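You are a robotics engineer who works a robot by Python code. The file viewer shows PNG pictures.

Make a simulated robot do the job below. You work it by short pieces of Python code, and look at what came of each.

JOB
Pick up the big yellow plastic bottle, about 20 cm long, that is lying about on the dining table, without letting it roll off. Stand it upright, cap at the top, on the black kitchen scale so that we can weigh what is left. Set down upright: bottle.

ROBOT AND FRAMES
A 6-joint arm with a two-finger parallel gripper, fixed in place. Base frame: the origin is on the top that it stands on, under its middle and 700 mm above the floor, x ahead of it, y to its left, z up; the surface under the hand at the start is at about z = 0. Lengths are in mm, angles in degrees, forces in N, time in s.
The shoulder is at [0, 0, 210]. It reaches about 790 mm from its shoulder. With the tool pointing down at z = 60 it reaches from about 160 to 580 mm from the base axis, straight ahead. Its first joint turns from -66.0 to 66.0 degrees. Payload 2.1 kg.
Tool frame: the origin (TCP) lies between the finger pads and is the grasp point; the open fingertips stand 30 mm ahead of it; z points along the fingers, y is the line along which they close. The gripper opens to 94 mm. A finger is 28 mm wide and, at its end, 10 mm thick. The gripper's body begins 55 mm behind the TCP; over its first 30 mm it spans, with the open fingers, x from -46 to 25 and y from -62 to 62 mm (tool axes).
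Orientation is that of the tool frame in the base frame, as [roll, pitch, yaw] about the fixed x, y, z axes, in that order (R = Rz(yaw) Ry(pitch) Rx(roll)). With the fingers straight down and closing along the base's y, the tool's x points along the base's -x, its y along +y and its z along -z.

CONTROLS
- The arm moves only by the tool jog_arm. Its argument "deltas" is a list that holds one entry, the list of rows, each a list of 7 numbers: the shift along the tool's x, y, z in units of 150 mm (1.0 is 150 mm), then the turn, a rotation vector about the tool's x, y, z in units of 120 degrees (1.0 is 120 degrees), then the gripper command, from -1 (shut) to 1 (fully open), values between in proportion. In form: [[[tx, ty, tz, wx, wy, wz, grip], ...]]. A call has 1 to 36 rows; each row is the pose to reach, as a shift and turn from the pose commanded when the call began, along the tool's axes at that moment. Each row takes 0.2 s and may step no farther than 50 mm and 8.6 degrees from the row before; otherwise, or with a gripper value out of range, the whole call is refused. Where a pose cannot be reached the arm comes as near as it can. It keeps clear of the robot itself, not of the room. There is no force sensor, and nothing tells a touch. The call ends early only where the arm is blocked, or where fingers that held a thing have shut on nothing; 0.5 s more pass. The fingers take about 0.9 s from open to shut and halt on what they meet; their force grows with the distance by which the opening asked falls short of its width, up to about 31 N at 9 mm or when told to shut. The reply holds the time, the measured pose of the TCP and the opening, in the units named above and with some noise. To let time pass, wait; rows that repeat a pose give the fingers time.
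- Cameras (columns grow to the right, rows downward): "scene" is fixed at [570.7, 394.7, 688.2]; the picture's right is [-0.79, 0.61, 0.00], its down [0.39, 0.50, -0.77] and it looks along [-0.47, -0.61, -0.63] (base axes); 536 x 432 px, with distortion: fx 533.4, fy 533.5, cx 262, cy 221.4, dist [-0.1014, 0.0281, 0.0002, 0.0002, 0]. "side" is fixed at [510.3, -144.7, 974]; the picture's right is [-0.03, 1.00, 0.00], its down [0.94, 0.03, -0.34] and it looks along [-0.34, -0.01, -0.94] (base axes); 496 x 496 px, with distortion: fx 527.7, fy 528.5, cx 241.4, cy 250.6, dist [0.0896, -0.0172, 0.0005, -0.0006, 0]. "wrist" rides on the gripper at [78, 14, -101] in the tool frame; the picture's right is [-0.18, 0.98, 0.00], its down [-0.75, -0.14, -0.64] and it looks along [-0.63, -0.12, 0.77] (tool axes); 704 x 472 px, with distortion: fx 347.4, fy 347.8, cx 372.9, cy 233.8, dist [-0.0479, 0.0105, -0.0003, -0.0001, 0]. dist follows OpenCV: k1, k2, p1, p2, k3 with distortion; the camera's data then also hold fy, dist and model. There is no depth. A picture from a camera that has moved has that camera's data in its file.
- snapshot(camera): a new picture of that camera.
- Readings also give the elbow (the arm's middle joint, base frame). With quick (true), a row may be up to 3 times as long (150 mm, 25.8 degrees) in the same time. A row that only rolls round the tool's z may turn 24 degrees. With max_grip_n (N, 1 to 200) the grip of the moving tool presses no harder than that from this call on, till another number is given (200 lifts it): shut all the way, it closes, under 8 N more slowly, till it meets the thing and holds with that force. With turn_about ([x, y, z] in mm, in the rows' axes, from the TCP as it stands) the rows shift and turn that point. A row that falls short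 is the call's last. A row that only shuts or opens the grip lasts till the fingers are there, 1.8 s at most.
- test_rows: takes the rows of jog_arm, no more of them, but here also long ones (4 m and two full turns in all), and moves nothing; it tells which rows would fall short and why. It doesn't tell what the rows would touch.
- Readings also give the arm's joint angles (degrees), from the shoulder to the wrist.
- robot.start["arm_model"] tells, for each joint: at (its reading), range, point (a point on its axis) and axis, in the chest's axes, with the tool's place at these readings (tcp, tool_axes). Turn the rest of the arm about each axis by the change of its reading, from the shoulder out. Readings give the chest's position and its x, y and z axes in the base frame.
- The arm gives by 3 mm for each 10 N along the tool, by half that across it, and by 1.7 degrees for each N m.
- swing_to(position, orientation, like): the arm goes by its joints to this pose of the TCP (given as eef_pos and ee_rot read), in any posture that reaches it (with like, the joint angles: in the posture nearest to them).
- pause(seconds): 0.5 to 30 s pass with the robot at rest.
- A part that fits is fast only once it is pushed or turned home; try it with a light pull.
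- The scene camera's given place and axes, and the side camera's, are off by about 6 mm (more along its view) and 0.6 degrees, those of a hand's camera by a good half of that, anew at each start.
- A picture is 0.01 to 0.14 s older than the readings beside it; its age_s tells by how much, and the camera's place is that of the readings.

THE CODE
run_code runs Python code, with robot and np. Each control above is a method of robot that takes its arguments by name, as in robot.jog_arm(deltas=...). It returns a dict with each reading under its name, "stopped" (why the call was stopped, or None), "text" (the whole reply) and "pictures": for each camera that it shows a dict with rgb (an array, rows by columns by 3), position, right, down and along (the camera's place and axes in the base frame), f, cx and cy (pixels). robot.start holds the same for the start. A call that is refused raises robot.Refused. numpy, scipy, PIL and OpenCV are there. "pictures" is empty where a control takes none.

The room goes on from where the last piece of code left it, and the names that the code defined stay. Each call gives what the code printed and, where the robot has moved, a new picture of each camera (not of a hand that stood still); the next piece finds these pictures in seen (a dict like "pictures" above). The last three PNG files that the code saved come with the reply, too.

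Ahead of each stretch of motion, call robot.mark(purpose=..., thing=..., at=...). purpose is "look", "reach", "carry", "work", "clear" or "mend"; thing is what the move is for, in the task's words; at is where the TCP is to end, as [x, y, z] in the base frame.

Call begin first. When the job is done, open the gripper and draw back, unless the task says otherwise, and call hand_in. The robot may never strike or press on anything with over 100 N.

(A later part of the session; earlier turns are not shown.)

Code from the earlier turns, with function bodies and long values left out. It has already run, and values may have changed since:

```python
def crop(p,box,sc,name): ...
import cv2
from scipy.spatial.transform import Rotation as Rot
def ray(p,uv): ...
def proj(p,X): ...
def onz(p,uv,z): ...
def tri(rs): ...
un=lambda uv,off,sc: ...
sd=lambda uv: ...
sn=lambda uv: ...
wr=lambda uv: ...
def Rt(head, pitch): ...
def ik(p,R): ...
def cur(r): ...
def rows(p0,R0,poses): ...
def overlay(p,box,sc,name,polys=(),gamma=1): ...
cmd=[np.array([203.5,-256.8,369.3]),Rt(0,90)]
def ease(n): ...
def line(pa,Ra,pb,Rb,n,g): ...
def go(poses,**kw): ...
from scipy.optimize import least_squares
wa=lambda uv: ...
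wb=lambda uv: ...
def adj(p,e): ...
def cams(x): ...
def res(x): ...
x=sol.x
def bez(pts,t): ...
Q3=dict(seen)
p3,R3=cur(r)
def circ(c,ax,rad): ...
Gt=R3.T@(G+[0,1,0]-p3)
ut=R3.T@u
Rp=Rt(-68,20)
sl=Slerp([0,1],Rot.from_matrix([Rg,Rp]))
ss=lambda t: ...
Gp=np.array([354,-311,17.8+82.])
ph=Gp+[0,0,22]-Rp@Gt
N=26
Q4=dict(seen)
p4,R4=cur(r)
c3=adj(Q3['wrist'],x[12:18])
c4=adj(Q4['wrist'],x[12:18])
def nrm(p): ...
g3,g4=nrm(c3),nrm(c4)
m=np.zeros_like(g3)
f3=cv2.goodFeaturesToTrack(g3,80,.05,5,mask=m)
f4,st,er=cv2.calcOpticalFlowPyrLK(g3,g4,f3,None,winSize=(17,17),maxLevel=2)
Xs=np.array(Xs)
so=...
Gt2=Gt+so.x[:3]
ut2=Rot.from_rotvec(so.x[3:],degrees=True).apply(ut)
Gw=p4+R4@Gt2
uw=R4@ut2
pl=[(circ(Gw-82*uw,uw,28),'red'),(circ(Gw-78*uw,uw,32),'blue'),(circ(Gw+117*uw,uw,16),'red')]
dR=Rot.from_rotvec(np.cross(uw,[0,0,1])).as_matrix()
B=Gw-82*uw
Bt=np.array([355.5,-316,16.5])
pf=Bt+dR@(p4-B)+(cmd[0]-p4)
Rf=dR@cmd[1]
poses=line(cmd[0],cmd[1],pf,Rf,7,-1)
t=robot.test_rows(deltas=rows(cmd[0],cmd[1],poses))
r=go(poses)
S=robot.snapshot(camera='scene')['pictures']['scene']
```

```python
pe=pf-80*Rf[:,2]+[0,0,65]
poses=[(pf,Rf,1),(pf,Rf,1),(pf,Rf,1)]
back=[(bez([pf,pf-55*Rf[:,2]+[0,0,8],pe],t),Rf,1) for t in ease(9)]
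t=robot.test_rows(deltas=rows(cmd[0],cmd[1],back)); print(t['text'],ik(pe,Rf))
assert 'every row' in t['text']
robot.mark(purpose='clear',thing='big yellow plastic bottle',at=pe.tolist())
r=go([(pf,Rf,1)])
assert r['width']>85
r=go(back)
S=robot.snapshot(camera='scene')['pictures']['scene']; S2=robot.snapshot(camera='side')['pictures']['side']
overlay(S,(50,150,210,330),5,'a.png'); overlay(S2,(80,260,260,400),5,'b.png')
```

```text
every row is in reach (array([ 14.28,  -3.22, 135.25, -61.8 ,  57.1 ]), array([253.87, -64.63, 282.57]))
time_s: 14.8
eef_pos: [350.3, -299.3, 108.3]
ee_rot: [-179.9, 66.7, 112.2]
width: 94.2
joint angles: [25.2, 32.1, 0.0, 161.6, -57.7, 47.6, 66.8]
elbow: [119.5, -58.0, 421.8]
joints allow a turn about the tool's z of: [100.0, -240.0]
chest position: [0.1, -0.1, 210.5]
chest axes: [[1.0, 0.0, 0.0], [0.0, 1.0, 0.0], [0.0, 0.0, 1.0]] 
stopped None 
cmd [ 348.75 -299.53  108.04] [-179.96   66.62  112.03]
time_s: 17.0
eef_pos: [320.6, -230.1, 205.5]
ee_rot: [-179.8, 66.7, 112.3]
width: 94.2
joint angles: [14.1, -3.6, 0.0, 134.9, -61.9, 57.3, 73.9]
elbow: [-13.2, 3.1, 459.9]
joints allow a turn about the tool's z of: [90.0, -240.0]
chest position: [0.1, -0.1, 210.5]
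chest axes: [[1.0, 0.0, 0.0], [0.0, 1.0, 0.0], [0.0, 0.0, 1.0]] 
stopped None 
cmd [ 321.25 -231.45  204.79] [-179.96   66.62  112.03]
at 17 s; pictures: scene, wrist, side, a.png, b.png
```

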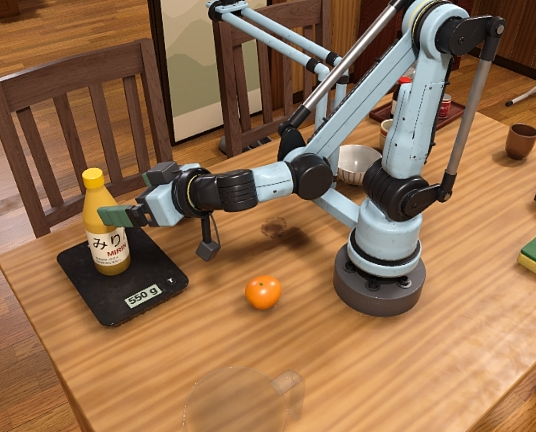

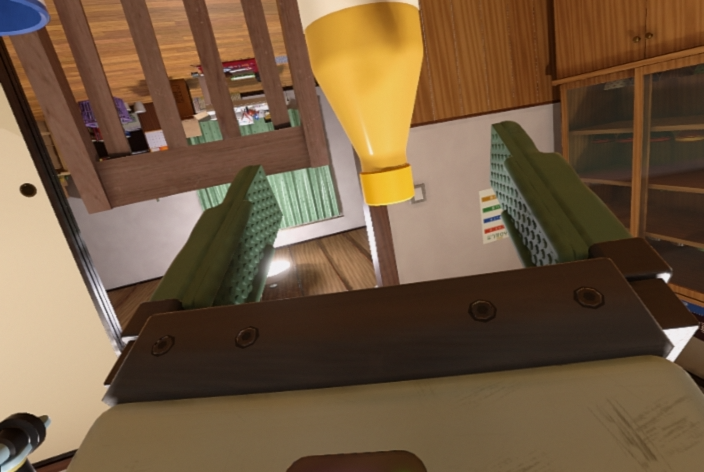

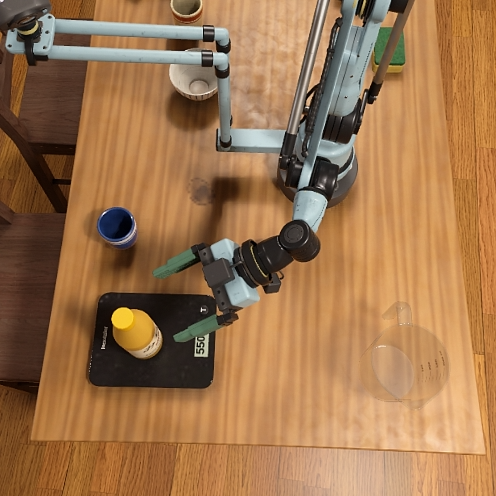

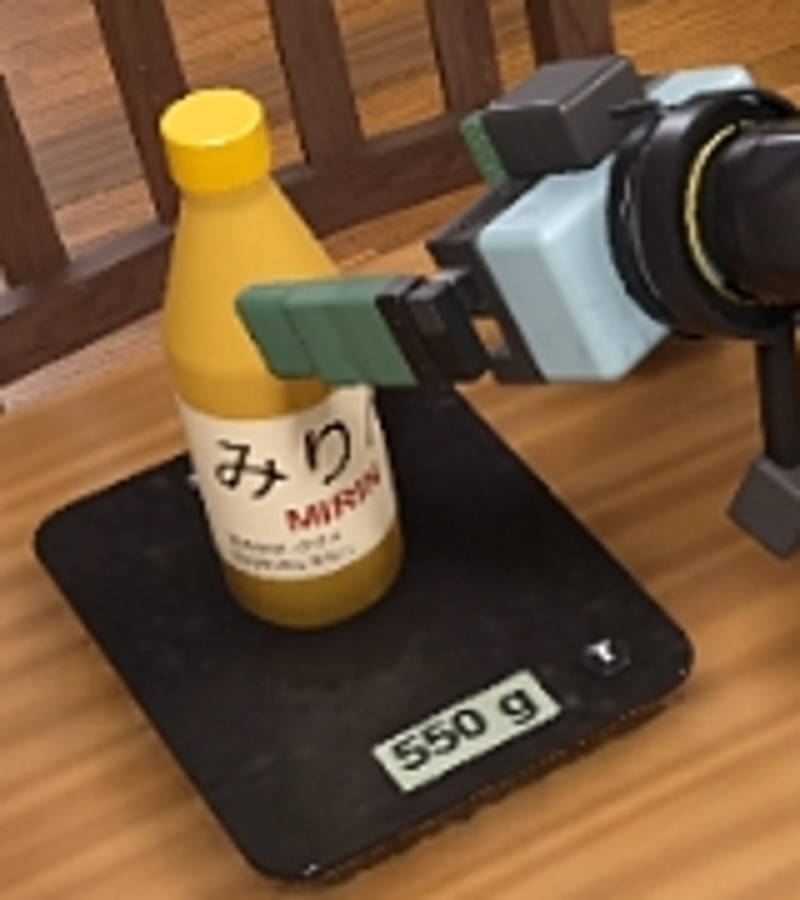

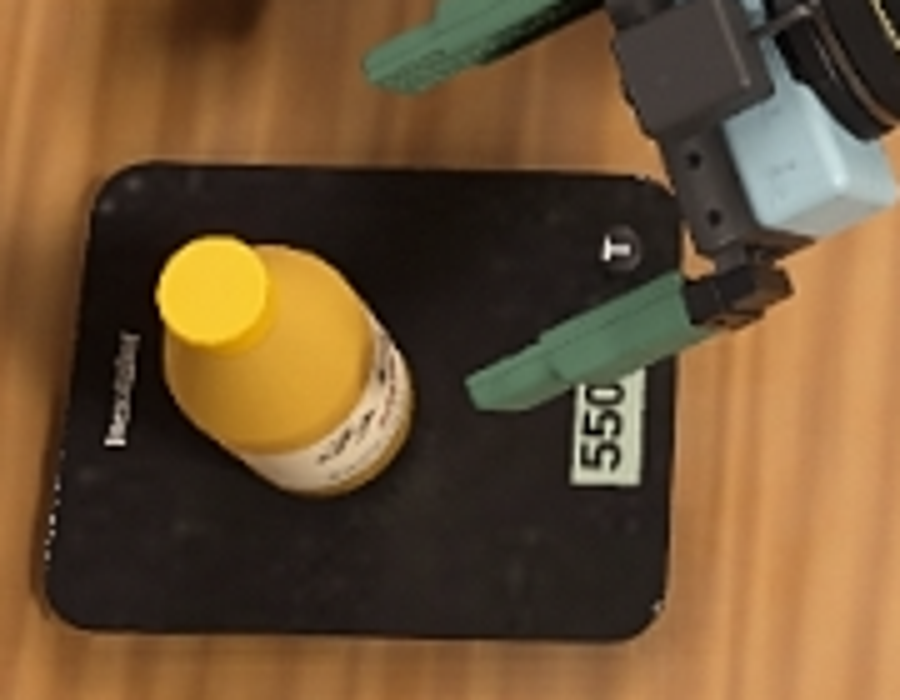

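Request:
hand_in()

```text
Handed in.
```

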